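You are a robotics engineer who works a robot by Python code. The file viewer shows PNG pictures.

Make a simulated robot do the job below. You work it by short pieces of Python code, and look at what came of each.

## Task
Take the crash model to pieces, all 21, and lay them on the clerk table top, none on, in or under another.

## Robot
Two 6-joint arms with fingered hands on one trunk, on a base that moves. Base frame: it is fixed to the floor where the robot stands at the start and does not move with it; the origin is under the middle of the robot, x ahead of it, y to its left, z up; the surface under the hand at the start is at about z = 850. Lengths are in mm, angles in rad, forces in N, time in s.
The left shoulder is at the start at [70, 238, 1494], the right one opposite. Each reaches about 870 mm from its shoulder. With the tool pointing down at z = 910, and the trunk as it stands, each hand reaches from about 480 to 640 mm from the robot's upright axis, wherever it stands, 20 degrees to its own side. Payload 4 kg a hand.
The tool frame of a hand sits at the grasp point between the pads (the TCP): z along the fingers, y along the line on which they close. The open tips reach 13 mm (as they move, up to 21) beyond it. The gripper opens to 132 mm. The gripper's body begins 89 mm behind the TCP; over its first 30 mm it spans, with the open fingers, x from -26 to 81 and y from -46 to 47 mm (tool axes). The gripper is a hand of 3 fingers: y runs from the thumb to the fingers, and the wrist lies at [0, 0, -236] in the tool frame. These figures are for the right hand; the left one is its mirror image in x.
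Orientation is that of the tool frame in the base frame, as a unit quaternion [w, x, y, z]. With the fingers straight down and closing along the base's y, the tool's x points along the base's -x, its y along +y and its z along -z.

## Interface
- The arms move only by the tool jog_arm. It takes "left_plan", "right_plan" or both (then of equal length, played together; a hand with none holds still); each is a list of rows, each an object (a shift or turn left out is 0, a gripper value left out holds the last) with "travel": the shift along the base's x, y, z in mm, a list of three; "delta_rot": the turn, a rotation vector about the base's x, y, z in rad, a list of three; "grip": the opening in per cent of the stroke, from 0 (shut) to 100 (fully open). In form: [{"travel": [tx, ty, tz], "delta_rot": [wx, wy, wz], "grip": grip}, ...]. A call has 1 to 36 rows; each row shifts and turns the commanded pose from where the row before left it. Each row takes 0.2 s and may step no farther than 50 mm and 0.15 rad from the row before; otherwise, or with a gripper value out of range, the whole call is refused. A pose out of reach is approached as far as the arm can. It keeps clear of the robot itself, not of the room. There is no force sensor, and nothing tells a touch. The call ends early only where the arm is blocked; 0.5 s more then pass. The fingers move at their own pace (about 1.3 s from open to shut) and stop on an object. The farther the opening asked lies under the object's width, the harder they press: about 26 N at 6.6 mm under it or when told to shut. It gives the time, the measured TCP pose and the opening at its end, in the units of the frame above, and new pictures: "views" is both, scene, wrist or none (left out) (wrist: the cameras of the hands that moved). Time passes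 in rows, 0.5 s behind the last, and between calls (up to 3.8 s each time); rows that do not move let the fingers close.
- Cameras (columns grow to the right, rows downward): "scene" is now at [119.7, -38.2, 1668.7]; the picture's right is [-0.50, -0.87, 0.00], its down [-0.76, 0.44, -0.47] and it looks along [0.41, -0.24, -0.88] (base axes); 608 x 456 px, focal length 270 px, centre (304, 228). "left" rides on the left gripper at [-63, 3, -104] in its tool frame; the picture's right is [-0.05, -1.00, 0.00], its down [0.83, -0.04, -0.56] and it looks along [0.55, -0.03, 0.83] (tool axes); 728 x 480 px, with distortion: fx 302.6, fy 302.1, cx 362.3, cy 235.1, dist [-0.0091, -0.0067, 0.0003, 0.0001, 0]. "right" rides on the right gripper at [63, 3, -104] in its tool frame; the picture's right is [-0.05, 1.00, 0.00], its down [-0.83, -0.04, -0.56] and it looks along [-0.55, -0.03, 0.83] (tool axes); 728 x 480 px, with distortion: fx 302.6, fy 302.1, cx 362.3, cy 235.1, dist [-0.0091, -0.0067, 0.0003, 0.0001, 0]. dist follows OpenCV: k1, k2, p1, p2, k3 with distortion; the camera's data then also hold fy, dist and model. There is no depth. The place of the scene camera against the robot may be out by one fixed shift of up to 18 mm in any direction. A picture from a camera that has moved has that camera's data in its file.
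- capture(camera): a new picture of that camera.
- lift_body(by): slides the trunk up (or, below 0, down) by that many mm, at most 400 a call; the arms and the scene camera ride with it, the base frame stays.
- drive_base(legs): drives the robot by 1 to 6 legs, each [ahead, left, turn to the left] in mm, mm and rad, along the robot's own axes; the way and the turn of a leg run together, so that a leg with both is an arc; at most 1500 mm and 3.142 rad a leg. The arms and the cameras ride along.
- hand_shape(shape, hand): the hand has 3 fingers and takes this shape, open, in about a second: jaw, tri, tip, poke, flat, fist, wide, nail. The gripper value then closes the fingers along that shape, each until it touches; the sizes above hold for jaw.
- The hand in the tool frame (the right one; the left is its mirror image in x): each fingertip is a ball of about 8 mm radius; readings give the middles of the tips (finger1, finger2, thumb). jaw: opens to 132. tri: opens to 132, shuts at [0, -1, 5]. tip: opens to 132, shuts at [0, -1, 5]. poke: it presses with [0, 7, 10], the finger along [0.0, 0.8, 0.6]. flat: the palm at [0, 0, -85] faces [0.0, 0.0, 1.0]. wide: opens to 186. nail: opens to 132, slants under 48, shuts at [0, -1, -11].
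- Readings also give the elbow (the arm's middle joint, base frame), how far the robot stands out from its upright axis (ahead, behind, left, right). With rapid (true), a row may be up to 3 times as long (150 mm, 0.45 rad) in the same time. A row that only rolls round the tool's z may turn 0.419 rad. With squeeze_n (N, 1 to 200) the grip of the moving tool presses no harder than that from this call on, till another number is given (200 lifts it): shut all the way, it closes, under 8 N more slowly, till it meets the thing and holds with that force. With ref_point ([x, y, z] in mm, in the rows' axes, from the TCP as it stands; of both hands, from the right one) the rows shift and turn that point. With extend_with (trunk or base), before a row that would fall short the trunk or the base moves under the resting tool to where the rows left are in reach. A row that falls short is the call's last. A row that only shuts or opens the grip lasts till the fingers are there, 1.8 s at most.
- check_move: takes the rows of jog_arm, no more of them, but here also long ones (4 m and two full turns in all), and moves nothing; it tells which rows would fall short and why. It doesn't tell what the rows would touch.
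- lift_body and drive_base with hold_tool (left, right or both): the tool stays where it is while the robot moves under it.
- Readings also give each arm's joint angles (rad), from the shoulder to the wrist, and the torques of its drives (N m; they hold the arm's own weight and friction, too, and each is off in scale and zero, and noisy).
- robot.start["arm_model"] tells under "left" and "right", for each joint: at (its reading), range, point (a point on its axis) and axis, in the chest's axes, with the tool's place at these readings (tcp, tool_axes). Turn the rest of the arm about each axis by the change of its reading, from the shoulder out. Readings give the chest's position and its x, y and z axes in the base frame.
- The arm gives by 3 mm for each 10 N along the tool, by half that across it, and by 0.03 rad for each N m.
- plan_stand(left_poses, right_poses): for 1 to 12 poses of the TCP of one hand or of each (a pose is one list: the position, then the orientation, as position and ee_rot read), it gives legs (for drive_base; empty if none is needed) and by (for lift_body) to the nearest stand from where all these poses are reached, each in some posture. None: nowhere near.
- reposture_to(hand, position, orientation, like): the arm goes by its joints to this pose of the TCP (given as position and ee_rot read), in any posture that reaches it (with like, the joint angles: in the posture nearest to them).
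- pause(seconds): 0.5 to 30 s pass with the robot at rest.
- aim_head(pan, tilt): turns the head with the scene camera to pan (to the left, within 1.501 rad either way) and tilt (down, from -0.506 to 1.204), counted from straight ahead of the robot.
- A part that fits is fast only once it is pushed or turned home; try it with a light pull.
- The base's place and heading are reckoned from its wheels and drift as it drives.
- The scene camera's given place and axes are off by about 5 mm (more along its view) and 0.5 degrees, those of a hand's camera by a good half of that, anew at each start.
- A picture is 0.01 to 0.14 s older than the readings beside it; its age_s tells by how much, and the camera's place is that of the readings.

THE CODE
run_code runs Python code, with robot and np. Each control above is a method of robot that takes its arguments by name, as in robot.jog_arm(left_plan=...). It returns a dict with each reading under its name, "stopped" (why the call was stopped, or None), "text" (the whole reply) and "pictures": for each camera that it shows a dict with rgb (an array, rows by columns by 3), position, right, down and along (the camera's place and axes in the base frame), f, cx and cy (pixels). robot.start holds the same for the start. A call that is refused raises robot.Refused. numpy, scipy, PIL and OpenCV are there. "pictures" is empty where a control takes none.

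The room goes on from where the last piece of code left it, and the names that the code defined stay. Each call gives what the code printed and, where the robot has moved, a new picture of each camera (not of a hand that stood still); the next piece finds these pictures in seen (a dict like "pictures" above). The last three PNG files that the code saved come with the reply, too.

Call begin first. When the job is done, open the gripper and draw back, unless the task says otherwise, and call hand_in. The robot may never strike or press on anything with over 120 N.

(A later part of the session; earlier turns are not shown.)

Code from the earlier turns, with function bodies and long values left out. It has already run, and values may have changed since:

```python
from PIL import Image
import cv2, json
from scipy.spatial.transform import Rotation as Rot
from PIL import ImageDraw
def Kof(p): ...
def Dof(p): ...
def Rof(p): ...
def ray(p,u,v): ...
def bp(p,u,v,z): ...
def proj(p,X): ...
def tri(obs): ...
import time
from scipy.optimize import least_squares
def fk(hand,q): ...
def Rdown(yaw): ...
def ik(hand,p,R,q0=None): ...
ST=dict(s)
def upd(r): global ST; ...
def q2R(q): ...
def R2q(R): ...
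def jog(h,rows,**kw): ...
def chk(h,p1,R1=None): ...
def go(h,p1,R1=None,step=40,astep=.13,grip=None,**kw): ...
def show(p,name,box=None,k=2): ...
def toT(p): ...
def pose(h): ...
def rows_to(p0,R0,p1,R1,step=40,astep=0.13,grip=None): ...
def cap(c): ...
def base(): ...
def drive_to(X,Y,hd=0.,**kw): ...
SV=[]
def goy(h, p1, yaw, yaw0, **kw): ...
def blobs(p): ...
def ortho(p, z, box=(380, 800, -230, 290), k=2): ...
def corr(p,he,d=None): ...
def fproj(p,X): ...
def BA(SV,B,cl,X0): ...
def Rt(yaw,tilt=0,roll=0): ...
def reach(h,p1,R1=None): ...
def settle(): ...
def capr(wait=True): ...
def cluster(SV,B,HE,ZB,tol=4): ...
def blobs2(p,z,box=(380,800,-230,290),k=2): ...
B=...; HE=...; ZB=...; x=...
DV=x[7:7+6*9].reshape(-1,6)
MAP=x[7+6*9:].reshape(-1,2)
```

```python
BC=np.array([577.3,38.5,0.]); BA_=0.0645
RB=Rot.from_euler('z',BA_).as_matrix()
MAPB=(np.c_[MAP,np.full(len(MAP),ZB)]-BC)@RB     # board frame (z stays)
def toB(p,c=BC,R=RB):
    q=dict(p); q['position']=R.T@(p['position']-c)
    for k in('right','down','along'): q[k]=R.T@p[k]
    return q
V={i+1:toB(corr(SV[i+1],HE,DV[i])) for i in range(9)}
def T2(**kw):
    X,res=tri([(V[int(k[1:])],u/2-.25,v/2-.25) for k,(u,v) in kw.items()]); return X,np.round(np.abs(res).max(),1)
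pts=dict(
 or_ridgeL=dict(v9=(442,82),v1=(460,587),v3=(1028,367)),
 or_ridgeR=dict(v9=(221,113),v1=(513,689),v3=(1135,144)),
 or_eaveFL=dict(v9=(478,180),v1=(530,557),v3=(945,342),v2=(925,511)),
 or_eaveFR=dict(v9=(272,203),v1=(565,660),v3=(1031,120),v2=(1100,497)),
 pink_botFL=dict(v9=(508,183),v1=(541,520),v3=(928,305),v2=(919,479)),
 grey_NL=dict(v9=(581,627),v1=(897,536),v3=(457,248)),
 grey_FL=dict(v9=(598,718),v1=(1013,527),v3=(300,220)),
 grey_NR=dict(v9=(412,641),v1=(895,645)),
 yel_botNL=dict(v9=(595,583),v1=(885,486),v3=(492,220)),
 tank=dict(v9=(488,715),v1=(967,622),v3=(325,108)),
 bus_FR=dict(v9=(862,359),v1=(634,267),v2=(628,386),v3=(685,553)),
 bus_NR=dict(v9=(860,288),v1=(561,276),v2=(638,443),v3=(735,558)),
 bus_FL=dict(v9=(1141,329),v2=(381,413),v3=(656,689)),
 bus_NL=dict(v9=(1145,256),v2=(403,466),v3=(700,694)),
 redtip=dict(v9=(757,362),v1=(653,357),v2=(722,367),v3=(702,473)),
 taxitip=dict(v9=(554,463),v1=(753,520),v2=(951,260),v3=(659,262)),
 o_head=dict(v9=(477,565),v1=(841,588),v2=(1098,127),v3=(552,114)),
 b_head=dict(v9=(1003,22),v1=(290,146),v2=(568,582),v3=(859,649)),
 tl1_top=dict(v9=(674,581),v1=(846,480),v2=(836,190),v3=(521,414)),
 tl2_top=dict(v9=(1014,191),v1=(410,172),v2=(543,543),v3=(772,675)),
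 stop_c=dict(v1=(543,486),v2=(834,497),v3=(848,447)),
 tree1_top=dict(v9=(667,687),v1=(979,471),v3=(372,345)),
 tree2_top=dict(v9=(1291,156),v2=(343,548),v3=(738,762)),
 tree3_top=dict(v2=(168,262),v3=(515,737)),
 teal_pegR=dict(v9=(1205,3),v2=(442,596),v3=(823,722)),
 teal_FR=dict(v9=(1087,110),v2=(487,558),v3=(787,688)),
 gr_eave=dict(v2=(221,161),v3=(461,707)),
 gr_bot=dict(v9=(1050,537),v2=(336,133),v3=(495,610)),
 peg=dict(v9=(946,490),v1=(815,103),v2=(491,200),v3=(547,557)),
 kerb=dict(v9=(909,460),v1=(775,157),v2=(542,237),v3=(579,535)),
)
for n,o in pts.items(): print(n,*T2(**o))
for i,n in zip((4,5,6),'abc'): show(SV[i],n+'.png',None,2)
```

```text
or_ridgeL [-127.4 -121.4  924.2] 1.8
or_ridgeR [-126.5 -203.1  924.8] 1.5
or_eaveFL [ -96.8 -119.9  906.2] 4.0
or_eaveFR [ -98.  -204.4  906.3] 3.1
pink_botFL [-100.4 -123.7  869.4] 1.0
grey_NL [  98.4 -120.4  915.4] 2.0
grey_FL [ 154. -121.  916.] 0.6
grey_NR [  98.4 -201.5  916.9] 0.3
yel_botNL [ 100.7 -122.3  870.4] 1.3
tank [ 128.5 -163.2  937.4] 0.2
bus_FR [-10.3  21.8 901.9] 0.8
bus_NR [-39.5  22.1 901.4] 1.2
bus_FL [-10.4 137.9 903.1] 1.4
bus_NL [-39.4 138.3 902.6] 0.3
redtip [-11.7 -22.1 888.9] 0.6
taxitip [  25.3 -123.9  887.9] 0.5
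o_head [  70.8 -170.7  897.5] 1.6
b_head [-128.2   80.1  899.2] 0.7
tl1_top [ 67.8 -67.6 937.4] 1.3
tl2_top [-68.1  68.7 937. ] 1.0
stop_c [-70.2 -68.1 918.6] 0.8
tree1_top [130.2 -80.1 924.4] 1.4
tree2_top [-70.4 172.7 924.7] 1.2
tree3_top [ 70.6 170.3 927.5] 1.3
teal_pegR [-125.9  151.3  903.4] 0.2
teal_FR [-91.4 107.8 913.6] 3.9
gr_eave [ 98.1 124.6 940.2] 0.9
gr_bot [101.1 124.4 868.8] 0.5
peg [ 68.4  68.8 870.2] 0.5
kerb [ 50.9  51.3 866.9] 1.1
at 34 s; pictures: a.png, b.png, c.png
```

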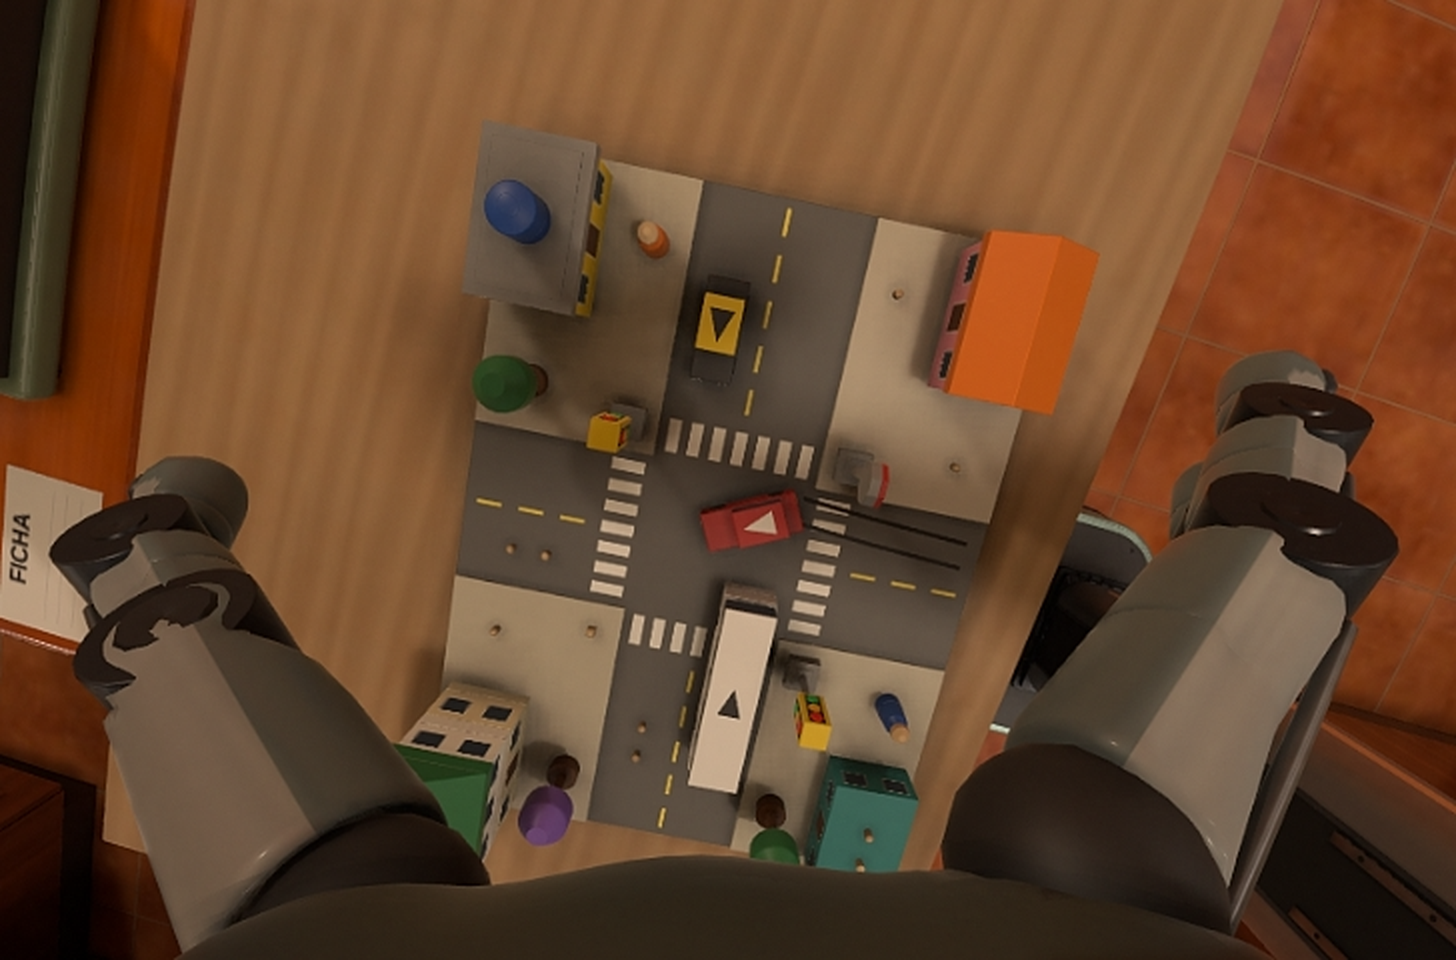

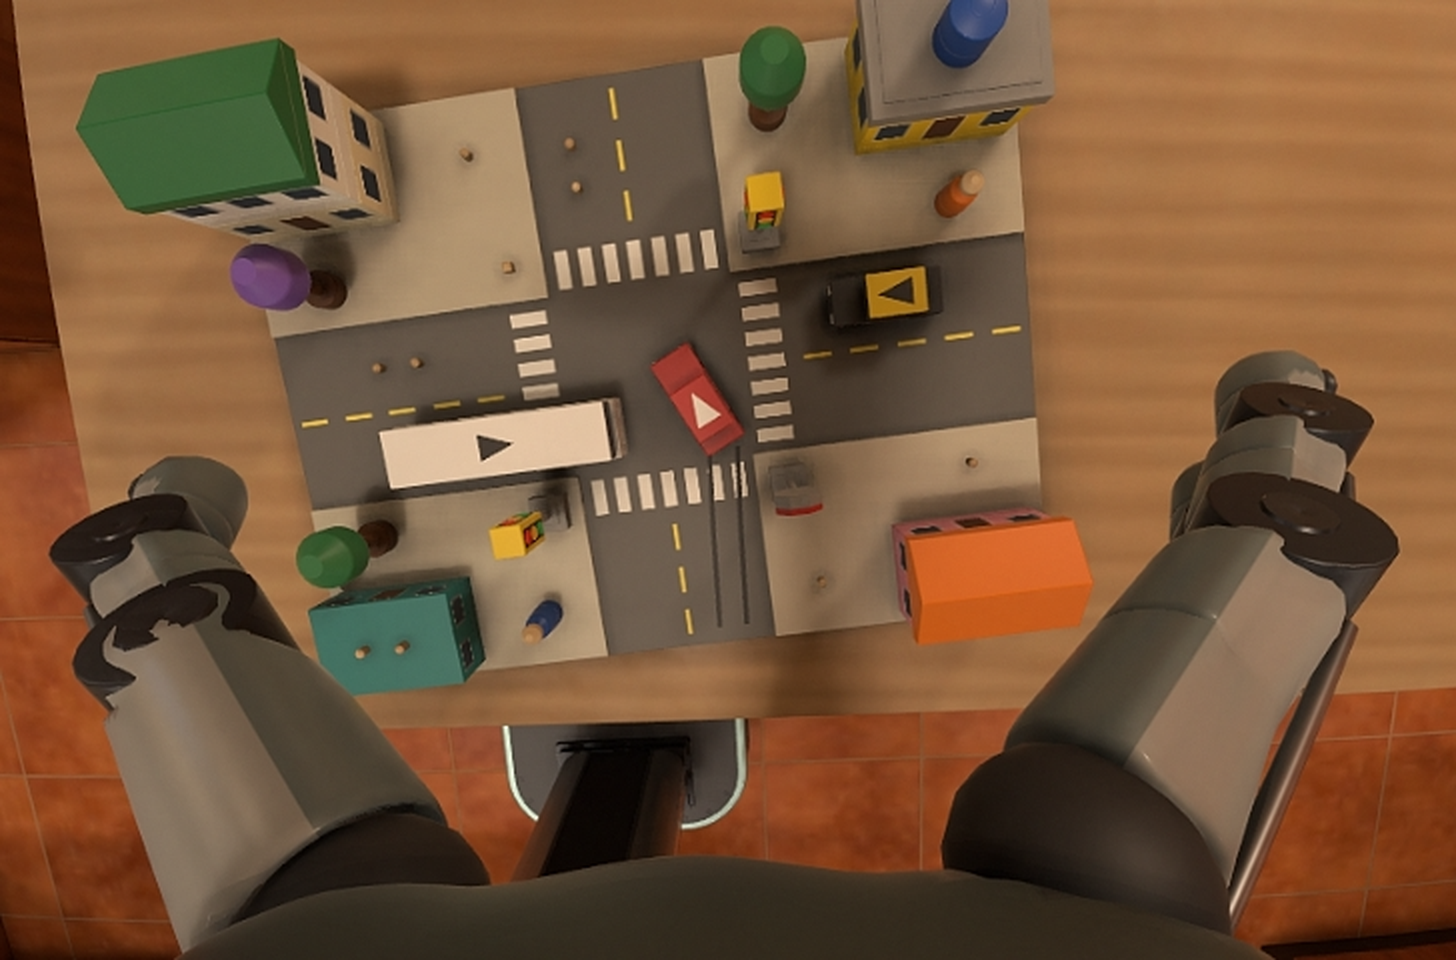

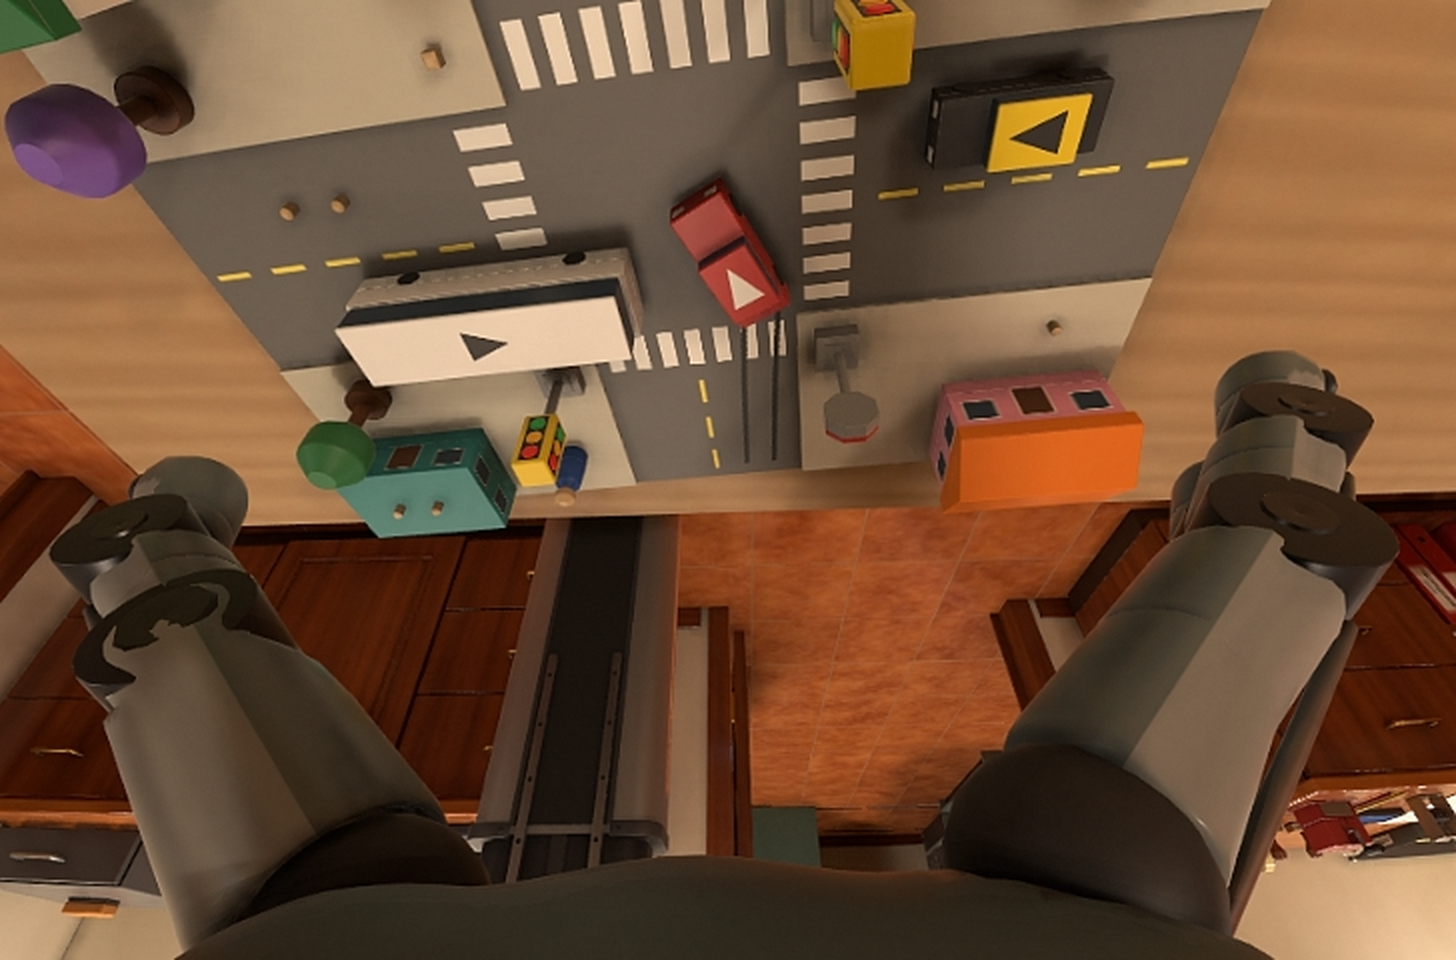

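```python
def grip(h,g,**kw):
    return upd(robot.jog_arm(**{h+'_plan':[dict(grip=float(g))]},**kw))
def draw(p,name,pts=(),lines=(),circ=(),box=None,k=2):
    im=Image.fromarray(p['rgb']); box=box or (0,0,im.width,im.height)
    im=im.crop(box); im=im.resize((int(im.width*k),int(im.height*k)),Image.LANCZOS); d=ImageDraw.Draw(im)
    def f(X):
        uv=fproj(p,np.array(X,float)); return (uv+0.5-np.array(box[:2]))*k
    for X in pts:
        u,v=f(X)[0]; d.line([u-5,v,u+5,v],fill=(0,255,255)); d.line([u,v-5,u,v+5],fill=(0,255,255))
    for L in lines:
        L=np.array(L,float)
        if ((L-p['position'])@p['along']).min()<10: continue
        d.line([tuple(a) for a in f(L)],fill=(0,255,255))
    for X,r in circ:
        X=np.array(X,float); n=X-p['position']; n/=np.linalg.norm(n); a=np.cross(n,[0.3,1,0.2]); a/=np.linalg.norm(a); b=np.cross(n,a)
        t=np.linspace(0,2*np.pi,33); d.line([tuple(q) for q in f(X+r*(np.outer(np.cos(t),a)+np.outer(np.sin(t),b)))],fill=(255,0,255))
    if name: im.save(name)
    return im
go('right',[580,-100,1040],Rt(0)); 
print(reach('right',[520,-310,1000]))
go('right',[520,-310,1000],Rt(0))
ims=[];HS=[]
for sh,g in (('jaw',70),('jaw',35),('jaw',10),('tri',25),('tri',10),('tip',10)):
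    if ST['right_shape']!=sh: upd(robot.hand_shape(shape=sh,hand='right'))
    grip('right',g); p=corr(capr(),HE); print(sh,g,ST['right_opening'],ST['right_fingertips'])
    cpos=p['position']; p0=toT(robot.capture(camera='right')['pictures']['right'])
    tcp=p0['position']-p['Rt']@np.array([63,3,-104])
    ims.append(np.array(draw(p,None,circ=[(tcp+p['Rt']@np.array(t),8) for t in ST['right_fingertips']],box=(160,120,560,480),k=1.5)))
Image.fromarray(np.vstack([np.hstack(ims[:3]),np.hstack(ims[3:])])).save('a.png')
print(tcp,p['tcp'])
```

```text
True
jaw 70 92.3 [[12.3, 54.6, 6.4], [-12.4, 53.7, 6.2], [-0.1, -56.3, 3.5]]
jaw 35 45.8 [[11.8, 30.4, 4.7], [-11.1, 31.3, 4.7], [-0.5, -33.1, 3.6]]
jaw 10 13.3 [[11.8, 15.4, 4.6], [-12.6, 14.6, 5.0], [-0.6, -15.2, 3.6]]
tri 25 33.3 [[11.6, 24.7, 4.9], [-12.4, 24.8, 4.7], [-0.3, -25.9, 4.6]]
tri 10 11.4 [[12.3, 13.6, 5.5], [-11.9, 14.5, 5.7], [-0.6, -15.3, 4.3]]
tip 10 13.4 [[11.5, 15.4, 4.7], [-11.3, 15.0, 4.9], [-0.1, -16.7, 4.2]]
[ 517.3 -309.3 1000.5] [ 518.3 -308.8 1001.1]
at 54 s; pictures: scene, right, a.png
```

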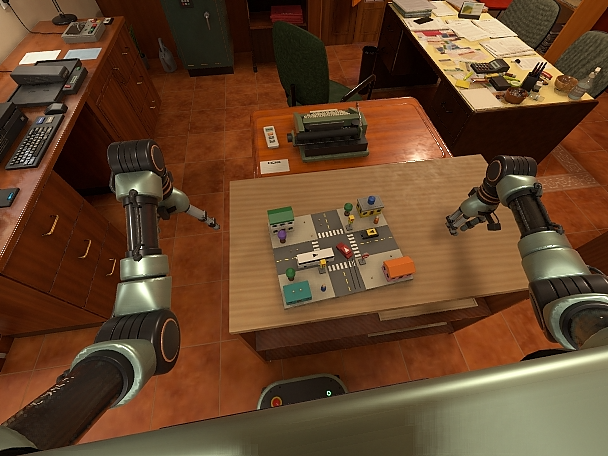

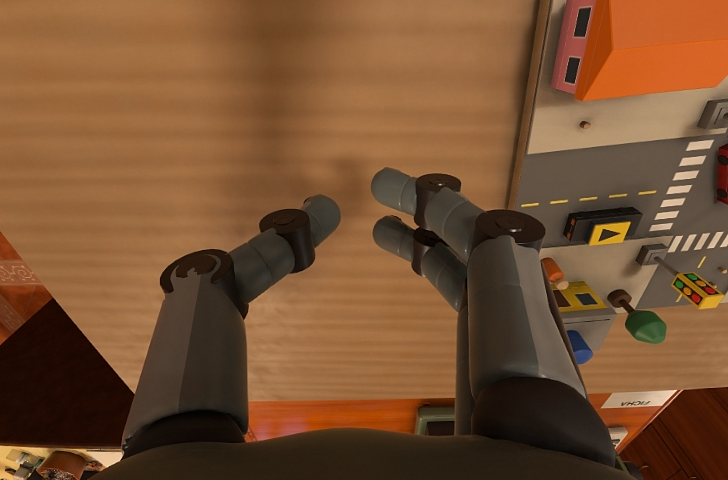

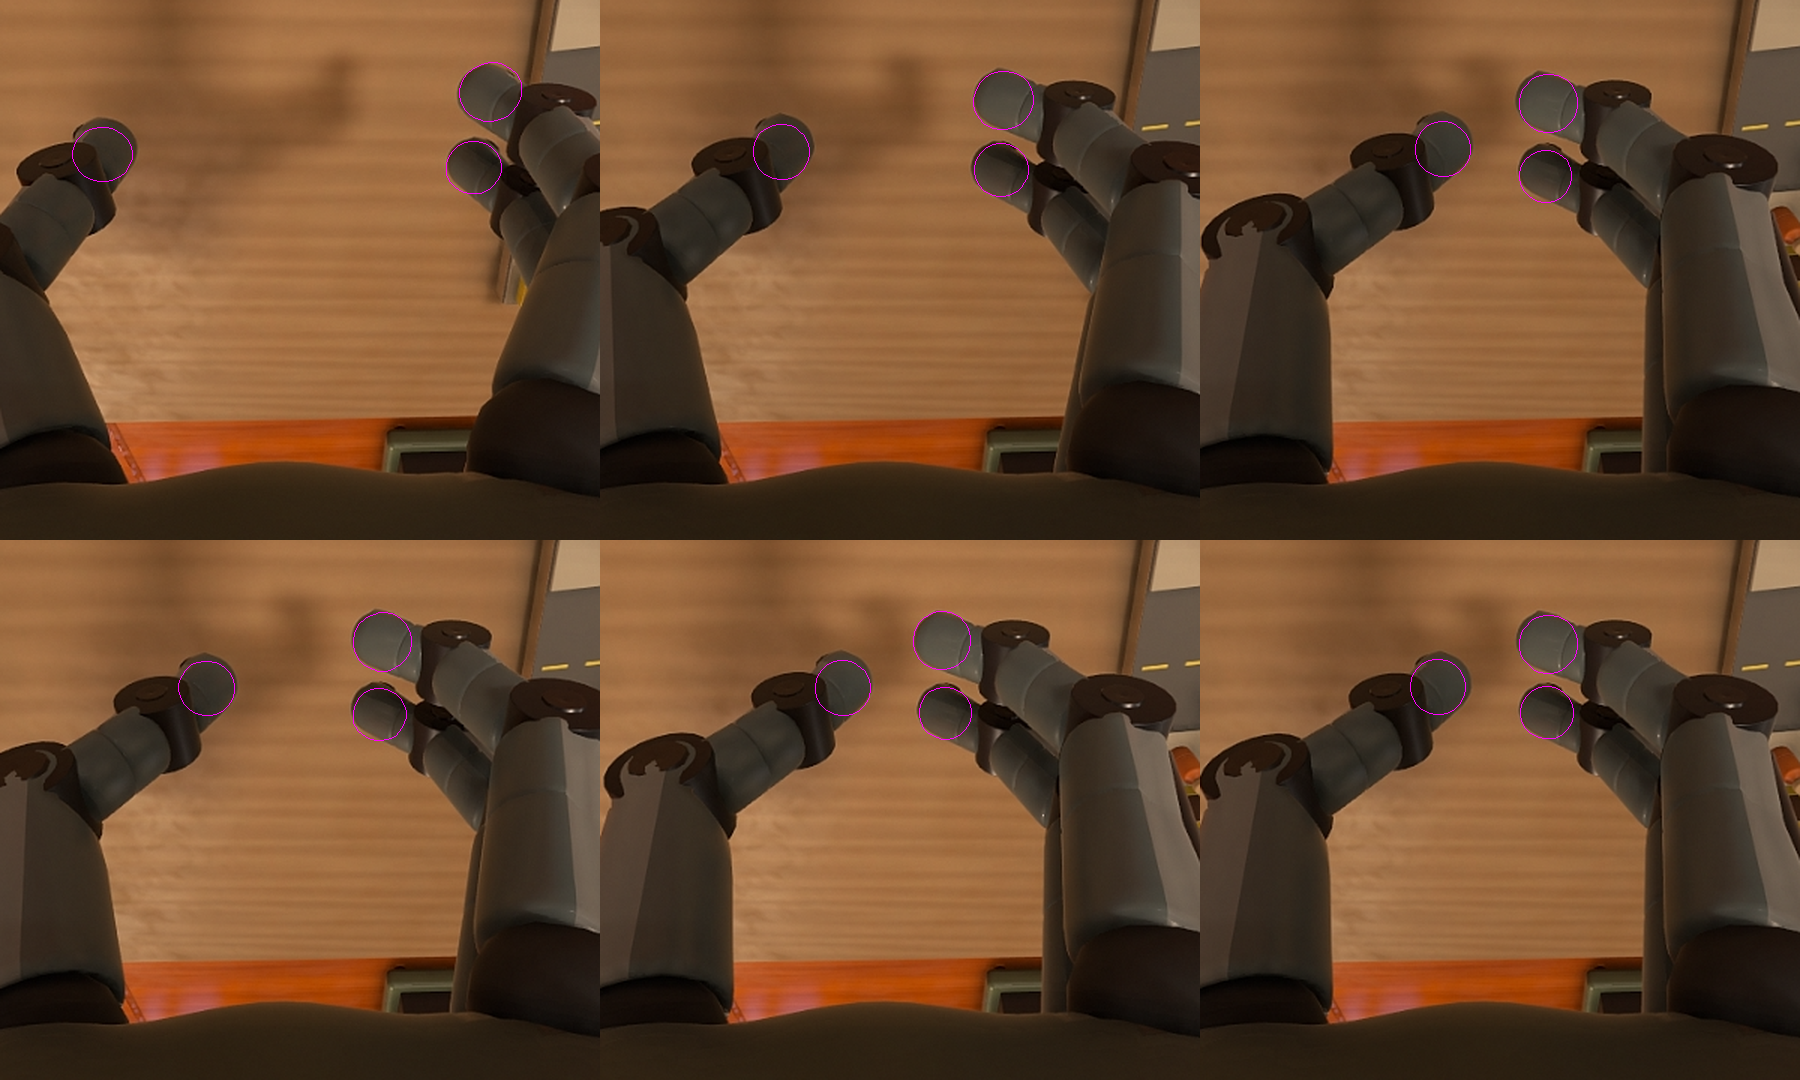

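```python
# camera in tool frame
pt=dict(p); pt['position']=p['Rt'].T@(p['position']-tcp)
for k in('right','down','along'): pt[k]=p['Rt'].T@p[k]
CT=pt
def onx(u,v,x0):
    o,d=ray(CT,u,v); return o+d*(x0-o[0])/d[0]
f=lambda u,v,ox:((u-ox)/1.5+160,v/1.5+120)
print('13 DIP',onx(*f(1618,95,1200),20),'PIP',onx(*f(1725,158,1200),22),'thumb',onx(*f(1382,150,1200),8),onx(*f(1255,225,1200),10))
print('46 DIP',onx(*f(1078,95,600),20),'PIP',onx(*f(1180,160,600),22),'thumb',onx(*f(722,152,600),8),onx(*f(610,235,600),10))
print('92 DIP',onx(*f(560,100,0),20),'thumb',onx(*f(55,163,0),8))
print('132 DIP',onx(558,187,20),'PIP',onx(585,235,22),'thumb',onx(160,230,8),onx(145,280,10))
ZS=866.6
def BOX(x,y,a,b,z0,z1,yaw=0): return dict(t='box',x=x,y=y,a=a,b=b,z0=z0,z1=z1,yaw=yaw)
def CYL(x,y,r,z0,z1): return dict(t='cyl',x=x,y=y,r=r,z0=z0,z1=z1)
def GAB(x,y,a,b,z0,z1,z2): return dict(t='gab',x=x,y=y,a=a,b=b,z0=z0,z1=z1,z2=z2,yaw=0)
def tree(x,y): return [CYL(x,y,10,ZS,ZS+9),CYL(x,y,3,ZS+9,895),CYL(x,y,15,903,912),CYL(x,y,6,895,925)]
def tl(x,y): return [BOX(x,y,9,9,ZS,ZS+9),CYL(x,y,2.5,ZS,905),BOX(x,y,8,8,905,937)]
def man(x,y): return [CYL(x,y,7.5,ZS,892),CYL(x,y,5,892,903)]
M=dict(
 groof=[GAB(127,162.5,29,42,934.6,940,958)], gup=[BOX(127,162.5,26,39,900.6,934.6)], glow=[BOX(127,162.5,26,39,ZS,900.6)],
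 teal=[BOX(-126.5,162,26,39,ZS,900.6)],
 oroof=[GAB(-127,-162,29,42,900.6,906,924.5)], pink=[BOX(-127,-162,26,39,ZS,900.6)],
 tank=[CYL(127.5,-162.5,10,913,938)], flat=[BOX(127,-161.5,28,41,900.6,916)], yellow=[BOX(127,-161.5,26,39,ZS,900.6)],
 tree1=tree(130,-80),tree2=tree(-70.4,172),tree3=tree(70.6,171),
 tl1=tl(68,-68),tl2=tl(-68,68.5),stop=[BOX(-68,-68,9,9,ZS,ZS+9),BOX(-69,-68,3,12,907,931)],
 oman=man(70.5,-170.5),bman=man(-128,80),
 bus=[BOX(-25,80,15,60,865,902)],taxi=[BOX(25,-130,12,29,865,879),BOX(25,-134,11,14,879,888)],
 red=[BOX(-16,-24.5,29,12,865,879,.44),BOX(-19.5,-26,14,11,879,888,.44)])
def wires(s):
    if s['t']=='cyl':
        t=np.linspace(0,2*np.pi,25)
        return [np.c_[s['x']+s['r']*np.cos(t),s['y']+s['r']*np.sin(t),np.full(25,z)] for z in(s['z0'],s['z1'])]
    c,sn=np.cos(s['yaw']),np.sin(s['yaw'])
    P=lambda i,j,z:[s['x']+c*i*s['a']-sn*j*s['b'],s['y']+sn*i*s['a']+c*j*s['b'],z]
    C=[(1,1),(1,-1),(-1,-1),(-1,1),(1,1)]
    L=[[P(i,j,z) for i,j in C] for z in(s['z0'],s['z1'])]+[[P(i,j,s['z0']),P(i,j,s['z1'])] for i,j in C[:4]]
    if s['t']=='gab': L+=[[P(1,j,s['z1']),P(0,j,s['z2']),P(-1,j,s['z1'])] for j in(1,-1)]+[[P(0,1,s['z2']),P(0,-1,s['z2'])]]
    return L
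def allw(names=None): return [w for n in (names or M) for s_ in M[n] for w in wires(s_)]
draw(V[5],'a.png',lines=allw(),box=(20,0,580,370),k=3)
draw(V[3],'b.png',lines=allw(),box=(120,0,610,420),k=3)
draw(V[9],'c.png',lines=allw(),box=(100,0,680,380),k=3);
```

```text
13 DIP [ 20.   30.7 -10.4] PIP [ 22.   42.2 -43.1] thumb [  8.  -28.1 -10.5] [ 10.  -46.2 -41.2]
46 DIP [ 20.   44.3 -12. ] PIP [ 22.   51.  -44.5] thumb [  8.  -43.7 -10. ] [ 10.  -54.  -43.7]
92 DIP [ 20.   61.2 -16.7] thumb [  8.  -59.5 -14. ]
132 DIP [ 20.   68.8 -17.8] PIP [ 22.   58.1 -48.9] thumb [  8.  -73.9 -13.7] [ 10.  -59.9 -44.8]
at 54 s; pictures: a.png, b.png, c.png
```

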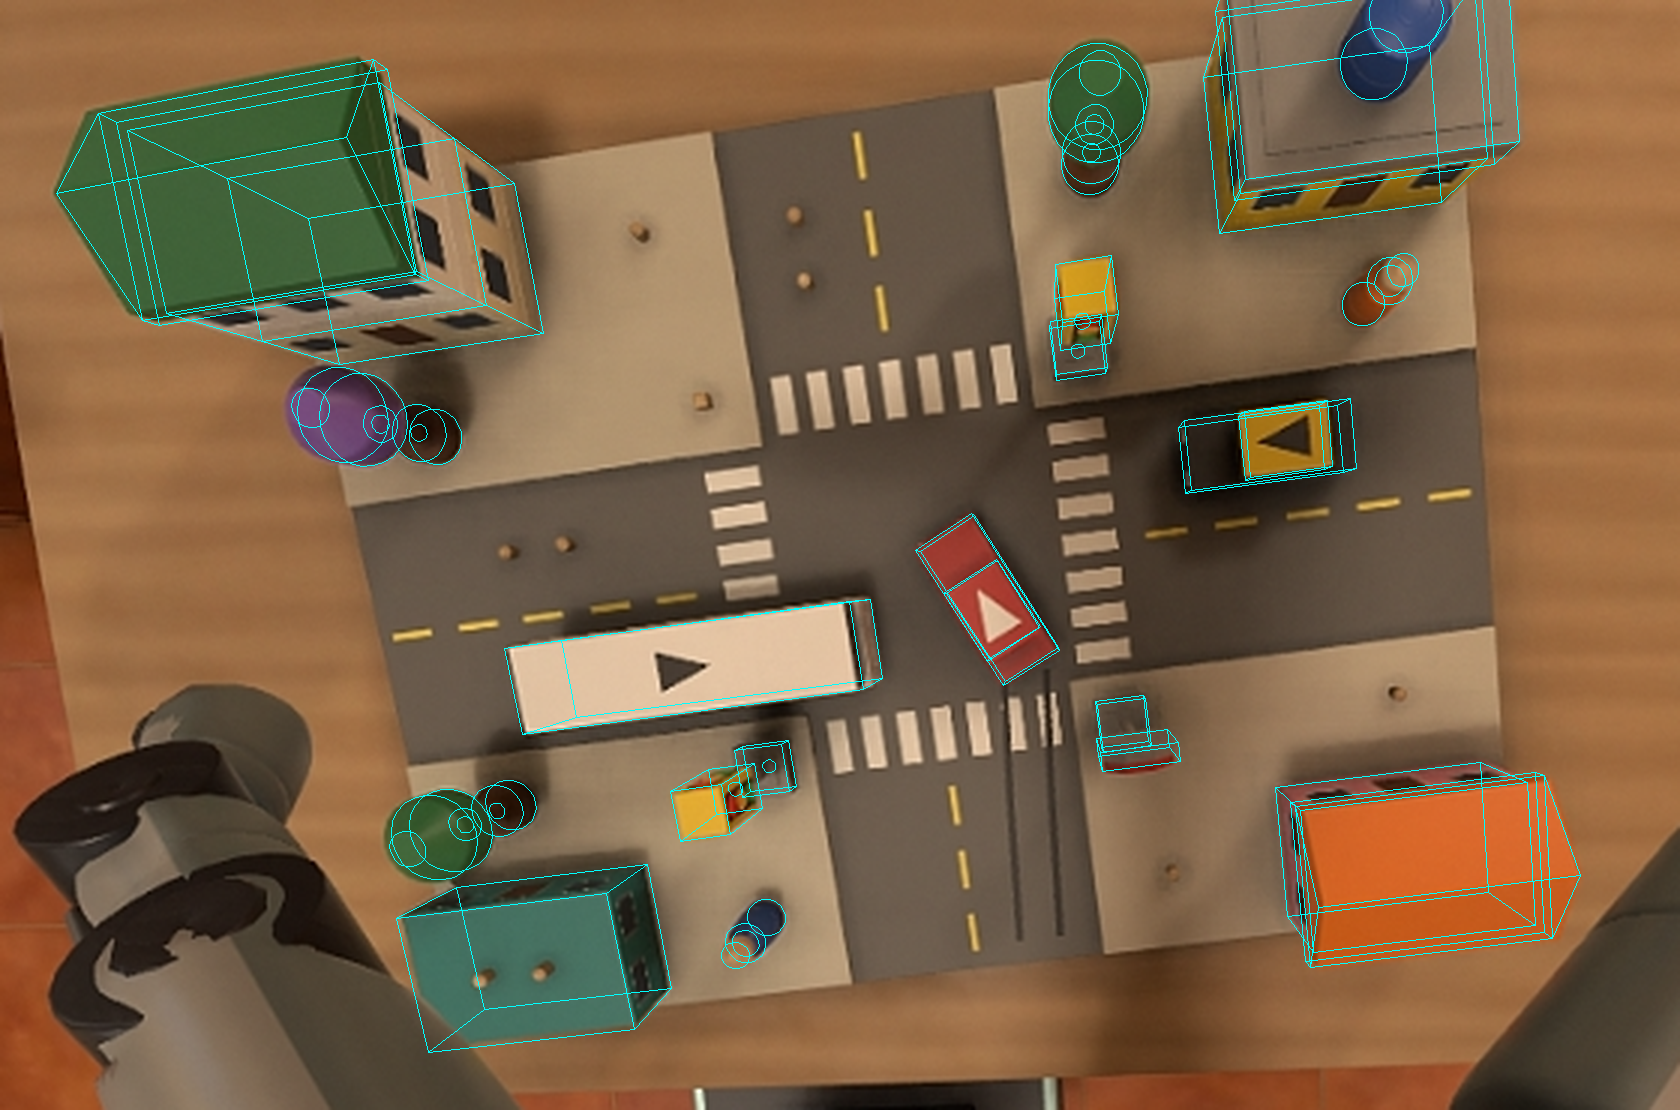

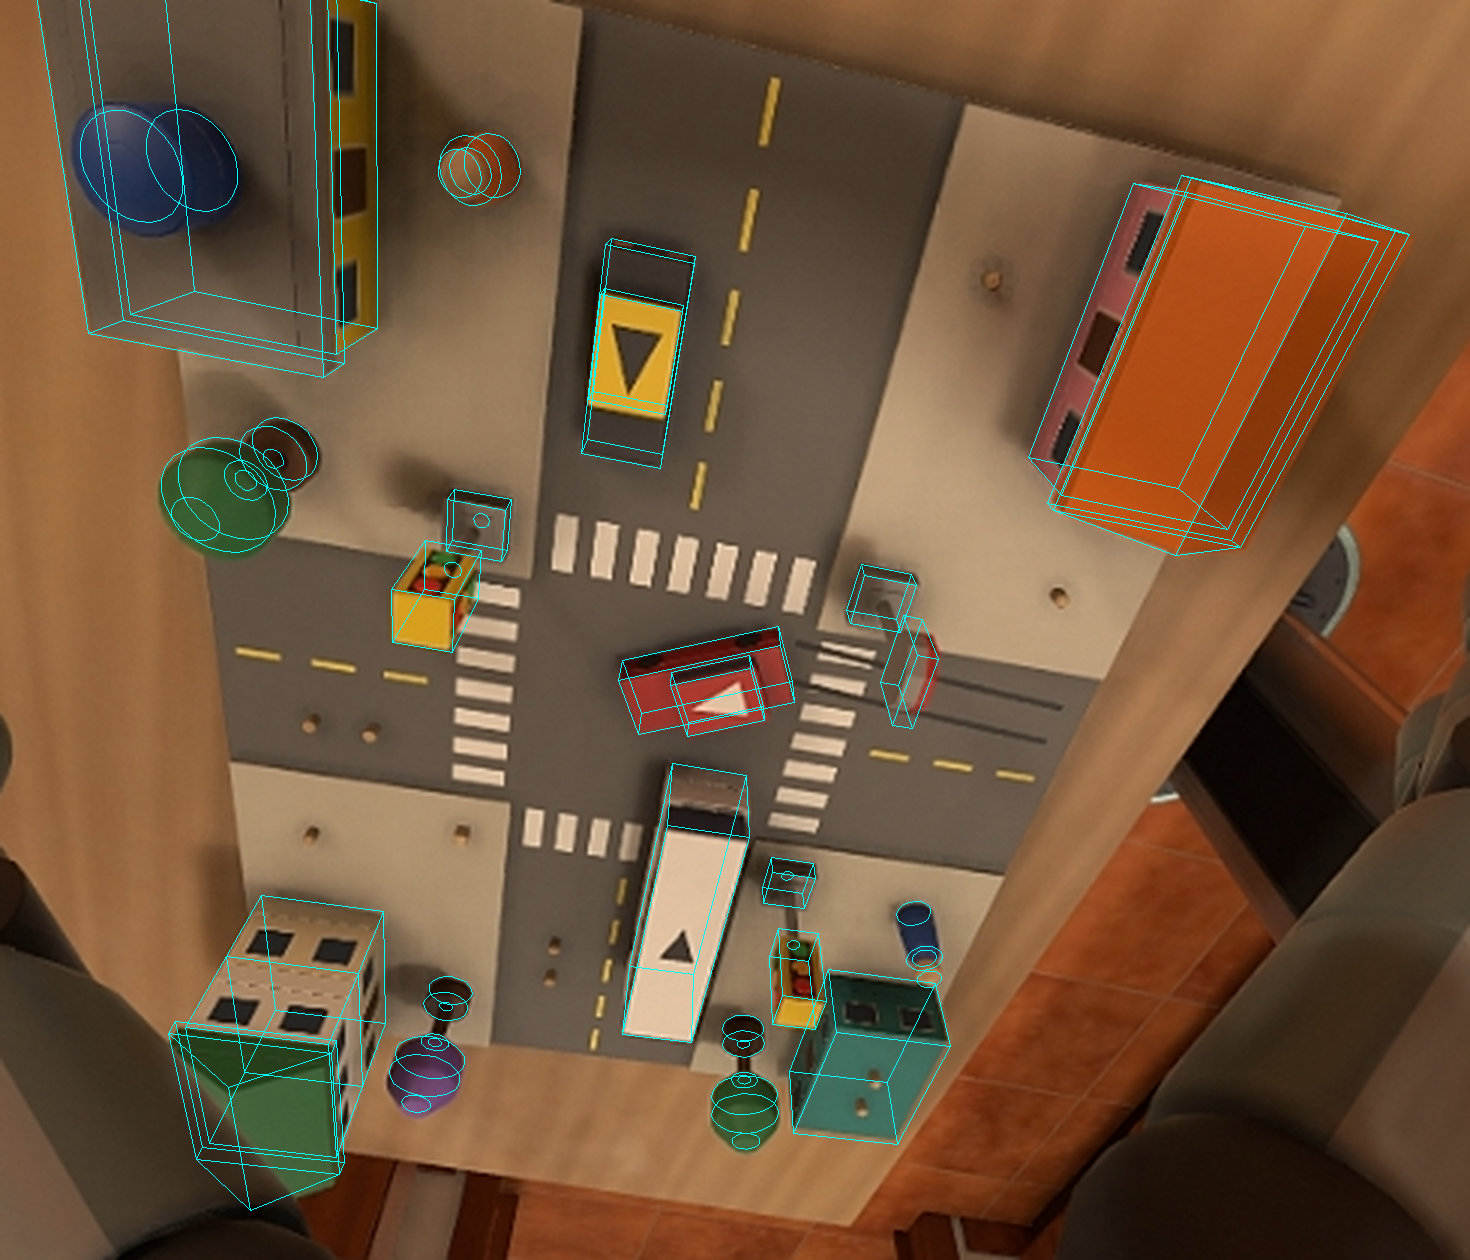

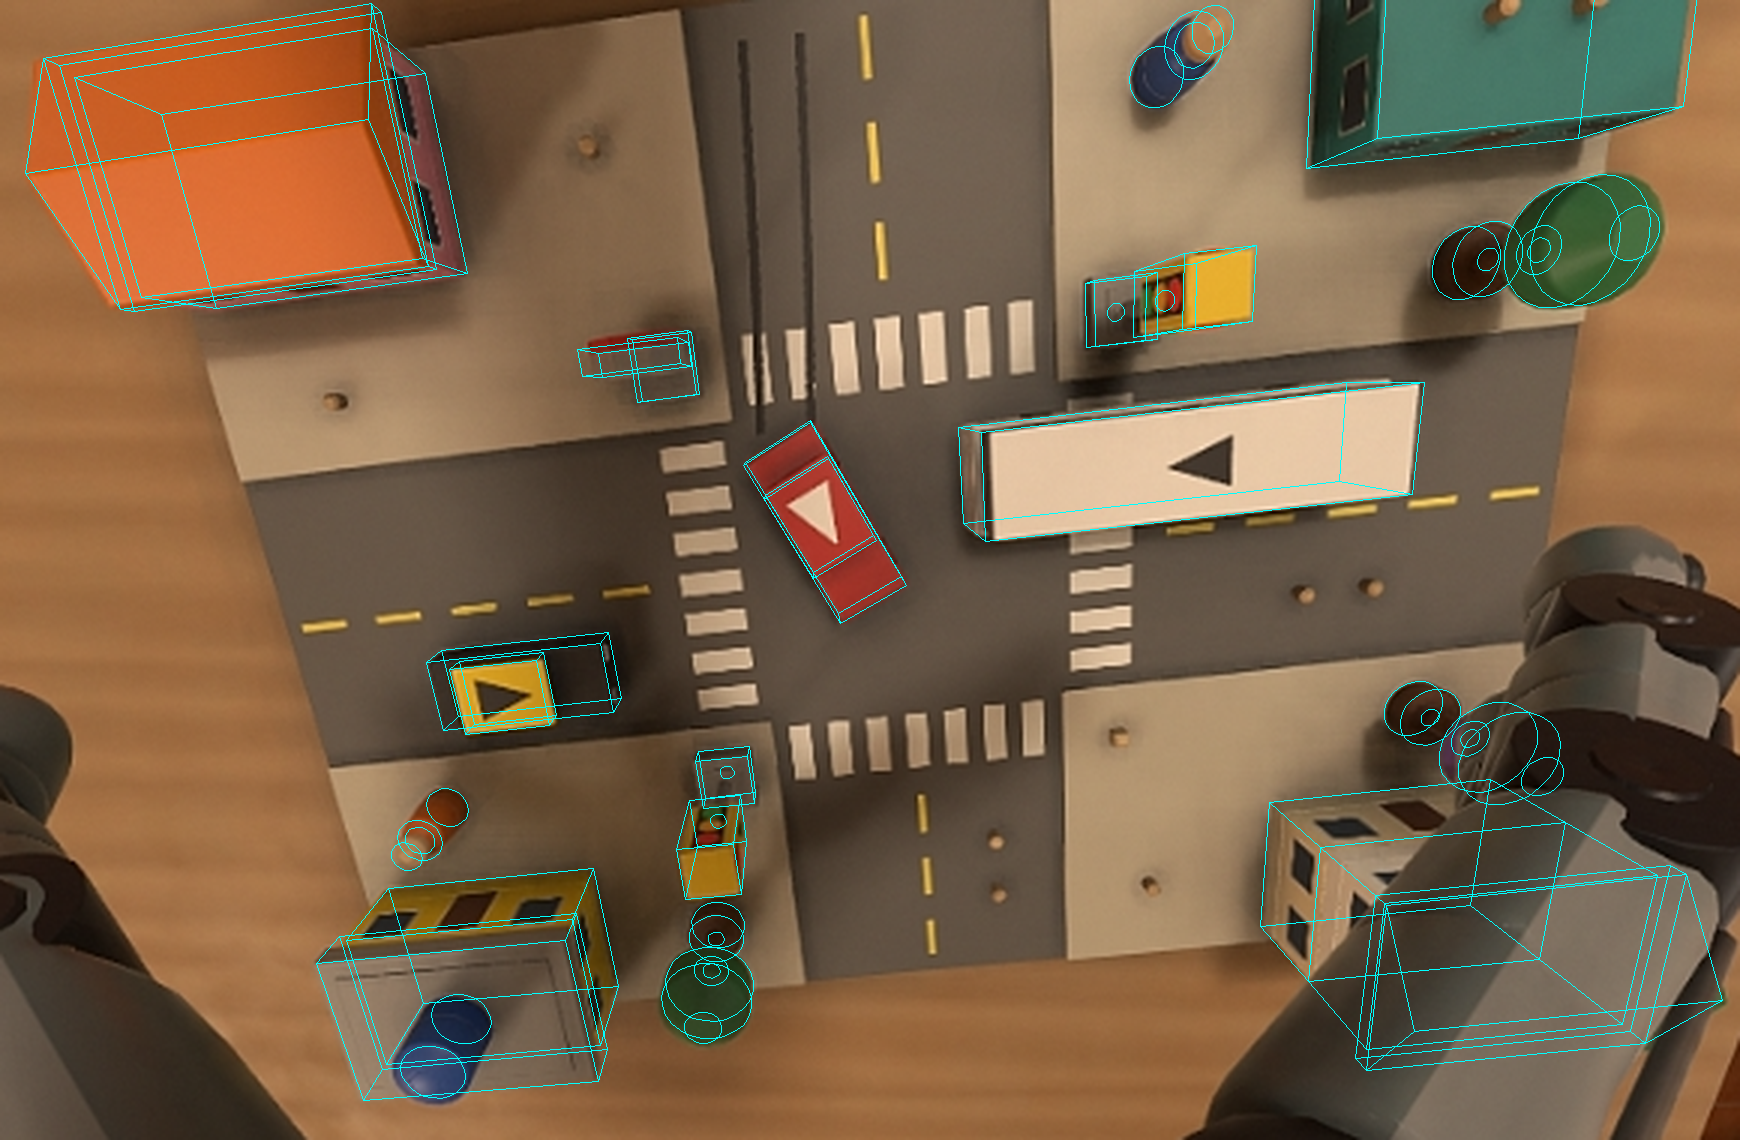

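```python
print(MAPB[np.lexsort((MAPB[:,1].round(-1),MAPB[:,0].round(-1)))][:,:2].T)
print('table FL',T2(v9=(1287,875),v4=(103,845)))
# photometric table height
def hp(im):
    g=im.astype(np.float32).mean(2); return cv2.GaussianBlur(g,(0,0),1)-cv2.GaussianBlur(g,(0,0),8)
for a,b,box in ((9,5,(-60,60,-300,-230)),(1,4,(190,260,-120,0)),(2,4,(-60,60,-290,-230)),(9,4,(190,280,-120,60))):
    sc_=[]
    zs=np.arange(840,866,1.)
    for z in zs:
        A=hp(ortho(V[a],z,box,1))[10:-10,10:-10];B_=hp(ortho(V[b],z,box,1))[10:-10,10:-10]
        sc_.append((A*B_).sum()/np.sqrt((A*A).sum()*(B_*B_).sum()))
    print(a,b,zs[np.argmax(sc_)],round(max(sc_),2))
def aik(h,p,R,bs,dz):
    # p,R in T; bs=(X,Y); returns q1,q2,q4,wrist pitch
    sg=-1 if h=='right' else 1
    W=np.array(p)-236*R[:,2]-np.array([bs[0]+71,bs[1]+sg*237.5,1493.5+dz]); W[1]*=sg
    d=np.linalg.norm(W); c=(d*d-321.9**2-316.9**2)/(2*321.9*316.9)
    if abs(c)>1: return None
    q4=np.arccos(c)+0.187; a=321.9*np.sin(.0956)+316.9*np.sin(q4-.092); b=321.9*np.cos(.0956)+316.9*np.cos(q4-.092)
    if abs(W[1])>b: return None
    q2=np.arcsin(W[1]/b); q1=np.arctan2(W[0],-W[2])-np.arctan2(a,b*np.cos(q2))
    fx,fy,fz=np.sin(q4),np.cos(q4)*np.sin(q2),np.cos(q4)*np.cos(q2)
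    f=np.array([fx*np.cos(q1)+fz*np.sin(q1),sg*fy,fx*np.sin(q1)-fz*np.cos(q1)])
    return q1,q2,q4,np.arccos(np.clip(f@R[:,2],-1,1))
def margin(h,p,R,bs,dz):
    q=aik(h,p,R,bs,dz)
    if q is None: return -1
    return min((q[2]-0.55)/2,2.0-q[3],q[1]+0.25,1.15-q[1],2.35-q[2])
with np.printoptions(precision=3): print(np.array(aik('right',*pose('right'),base(),0)),ST['right_joint angles'])
for dz in(0,-80,-160):
    print('dz',dz)
    for x in range(680,299,-40):
        print(x,''.join('#' if min(margin('right',[x,y,z],Rt(0),(0,0),dz) for z in(875,980))>0.02 else '.' for y in range(0,-801,-40)))
```

```text
[[-145.  -118.7  -92.7  -64.2  -64.2  -64.1  -64.3  -64.3  -40.6  -26.9  -13.5    0.     0.    -0.    -0.    -0.     0.2    0.6    0.1    0.2    0.    -0.
    -0.    13.5   13.5   27.2   27.2   40.5   40.6   64.1   64.1   64.1   64.1   64.1   64.1   64.2   92.8  118.8  145.2]
 [   0.1    0.1    0.   -13.5    0.2   13.6   27.3   40.5  -64.1  -64.1  -64.1 -197.1 -171.  -145.  -118.7  -92.6  -64.2   64.4   93.1  118.9  145.3  170.9
   197.2  -64.2   64.2  -64.1   64.2  -64.    64.2  -40.5  -27.   -13.5    0.2   13.6   27.3   40.6    0.     0.     0. ]]
table FL (array([401.6, 322.8, 855.7]), np.float64(0.9))
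9 5 848.0 0.98
1 4 852.0 0.87
2 4 848.0 0.98
9 4 850.0 0.93
[0.342 0.66  1.129 1.553] [0.342, 0.649, 0.0, 1.148, 0.604, -1.562, -1.82]
dz 0
680 .....................
640 .....................
600 .....................
560 ....####.............
520 ....########.........
480 ....#########........
440 .....##########......
400 .....###########.....
360 .....###########.....
320 .....#########.......
dz -80
680 .....................
640 .....................
600 ....######...........
560 ....#########........
520 ....##########.......
480 ........########.....
440 ........#########....
400 ........#########....
360 ........####.........
320 ........##...........
dz -160
680 .....................
640 ...#######...........
600 .........####........
560 ...........###.......
520 ............####.....
480 ............#####....
440 ...........#######...
400 ..........##.........
360 .........#...........
320 .....................
at 54 s; pictures: none, as the robot has not moved
```

```python
IM=[(s_*64.15,13.52*i) for s_ in(1,-1) for i in range(-3,4)]+[(13.52*i,s_*64.15) for s_ in(1,-1) for i in range(-3,4)]
IM+=[(s_*(92.8+26.07*i),0) for s_ in(1,-1) for i in range(3)]+[(0,s_*(92.8+26.07*i)) for s_ in(1,-1) for i in range(5)]
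IM=np.array(IM); IK=np.array(['s']*28+['d']*16)
BP=np.array([577.3,38.5,0.0645,0.])   # board x,y,yaw,dz in T
def Rz(a): return Rot.from_euler('z',a).as_matrix()
def B2T(X,bp_=None):
    b=BP if bp_ is None else bp_; return np.array(X,float)@Rz(b[2]).T+[b[0],b[1],b[3]]
def T2B(X,bp_=None):
    b=BP if bp_ is None else bp_; return (np.array(X,float)-[b[0],b[1],b[3]])@Rz(b[2])
def camB(p,b=None):
    b=BP if b is None else b; return toB(p,np.array([b[0],b[1],b[3]]),Rz(b[2]))
def look(wait=True):
    p0=capr(wait); p=corr(p0,HE); p['tcpc']=p0['position']-p0['Rt']@np.array([63,3,-104]); return p
def locate(p,update=True,verbose=True,rng=24):
    global BP
    pb=camB(p); bl=blobs2(pb,ZB,box=(-190,190,-240,240))
    if len(bl)<4: print('locate: too few',len(bl)); return None
    Wb=np.array([bp(pb,u,v,ZB)[:2] for u,v,k in bl]); kd=np.array([k for u,v,k in bl]); pen=(kd[:,None]!=IK[None])*100
    best=None
    for a in (-.03,-.015,0,.015,.03):
        c=Wb.mean(0); Wr=(Wb-c)@Rz(a)[:2,:2].T+c
        for dx in np.arange(-rng,rng+1,2):
            for dy in np.arange(-rng,rng+1,2):
                D=np.linalg.norm((Wr+[dx,dy])[:,None]-IM[None],axis=2)+pen
                c_=(np.minimum(D.min(1),4)**2).sum()+0.01*(dx*dx+dy*dy)
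                if best is None or c_<best[0]: best=(c_,D.argmin(1),D.min(1))
    ok=best[2]<3.5; idx=best[1][ok]; uv=np.array([b[:2] for b in bl])[ok]
    if ok.sum()<4: print('locate: too few matches'); return None
    Xm=np.c_[IM[idx],np.full(len(idx),ZB)]
    def cam(x):
        return corr(p,np.zeros(6),np.r_[0,0,0,x[4],x[5],0])
    def f(x): return np.r_[((fproj(cam(x),B2T(Xm,x[:4]))-uv)/.25).ravel(),x[4:]/.003,(x[2]-BP[2])/.02,x[3]/2]
    r=least_squares(f,np.r_[BP,0,0],loss='soft_l1',f_scale=2,x_scale=[1,1,.005,1,.005,.005]); x=r.x
    if verbose: print('board %d/%d: d=(%.1f %.1f %.4f z%.1f) tilt(%.3f %.3f) res %.2f'%(ok.sum(),len(bl),*(x[:3]-BP[:3]),x[3],x[4],x[5],np.median(abs(r.fun[:-4]))*.25))
    if update: BP=x[:4].copy()
    return camB(cam(x),x[:4])
def sdf(s,P):
    dx,dy,z=P[:,0]-s['x'],P[:,1]-s['y'],P[:,2]
    if s['t']=='cyl': q=np.c_[np.hypot(dx,dy)-s['r'],abs(z-(s['z0']+s['z1'])/2)-(s['z1']-s['z0'])/2]
    else:
        c,sn=np.cos(s['yaw']),np.sin(s['yaw']); a=c*dx+sn*dy; b=-sn*dx+c*dy; z1=s.get('z2',s['z1'])
        q=np.c_[abs(a)-s['a'],abs(b)-s['b'],abs(z-(s['z0']+z1)/2)-(z1-s['z0'])/2]
    d=np.linalg.norm(np.maximum(q,0),axis=1)+np.minimum(q.max(1),0)
    if s['t']=='gab':
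        h=s['z2']-s['z1']; d=np.maximum(d,(abs(a)*h+(z-s['z2'])*s['a'])/np.hypot(h,s['a']))
    return d
def handS(w):
    ws=[0,13,46,92,132]; S=[]
    ty=w/2+8.5; dy=np.interp(w,ws,[25,30.7,44.3,61.2,72]); dz=np.interp(w,ws,[-10,-10.4,-12,-16,-17]); py=np.interp(w,ws,[41,45,53,58,60])
    for x0,sg in((12,1),(-12,1),(0,-1)):
        ch=[(ty,4.7,8.3),(dy,dz,10),(py,-44,12),(36,-88,14)]
        for (a,b) in zip(ch[:-1],ch[1:]):
            for t in np.linspace(0,1,5):
                v=np.array(a)*(1-t)+np.array(b)*t; S.append([x0,sg*v[0],v[1],v[2]])
    S+=[[0,0,-115,30],[0,25,-112,28],[0,-25,-112,28],[60,0,-112,24]]
    return np.array(S)
def clear(pB,RB_,w,skip=(),top=3):
    S=handS(w); P=S[:,:3]@RB_.T+pB; out={}
    for n,ss in M.items():
        if n in skip: continue
        out[n]=round(float(min((sdf(s_,P)-S[:,3]).min() for s_ in ss)),1)
    return sorted(out.items(),key=lambda a:a[1])[:top]
def trunk(): return ST['chest position'][2]-1493
def plan(poses,h='right',need=0.05):
    b=base(); z0=trunk(); best=None
    for X in sorted({20,45,70,round(float(min(b[0],72)))}):
        for Y in np.r_[b[1],np.arange(-400,520,20)]:
            for dz in np.r_[z0,np.arange(0,-181,-20)]:
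                m=min(margin(h,p,R,(X,Y),dz) for p,R in poses)
                if m<0: continue
                mv=np.hypot(X-b[0],Y-b[1]); c=mv/600+(0.15 if mv>3 else 0)+abs(dz-z0)/600+20*max(0,need-m)+2*max(0,.12-m)
                if best is None or c<best[0]: best=(c,X,Y,dz,m)
    return best
bb=base()
PL=[bb[0]+600,bb[1]+400,1260]
print(reach('left',PL,Rt(0,-1.0)))
t0=time.time(); 
for i in (1,2,5,9): locate(corr(SV[i],HE),update=False)
print(time.time()-t0)
```

```text
True
board 35/35: d=(-0.6 0.4 -0.0006 z-0.5) tilt(0.000 -0.001) res 0.09
board 36/37: d=(-0.4 0.4 0.0012 z1.2) tilt(-0.000 -0.001) res 0.07
board 39/39: d=(0.3 -0.2 0.0008 z-0.4) tilt(-0.001 -0.000) res 0.10
board 38/39: d=(0.4 0.2 -0.0001 z0.3) tilt(-0.000 0.002) res 0.08
5.049586772918701
at 54 s; pictures: scene
```

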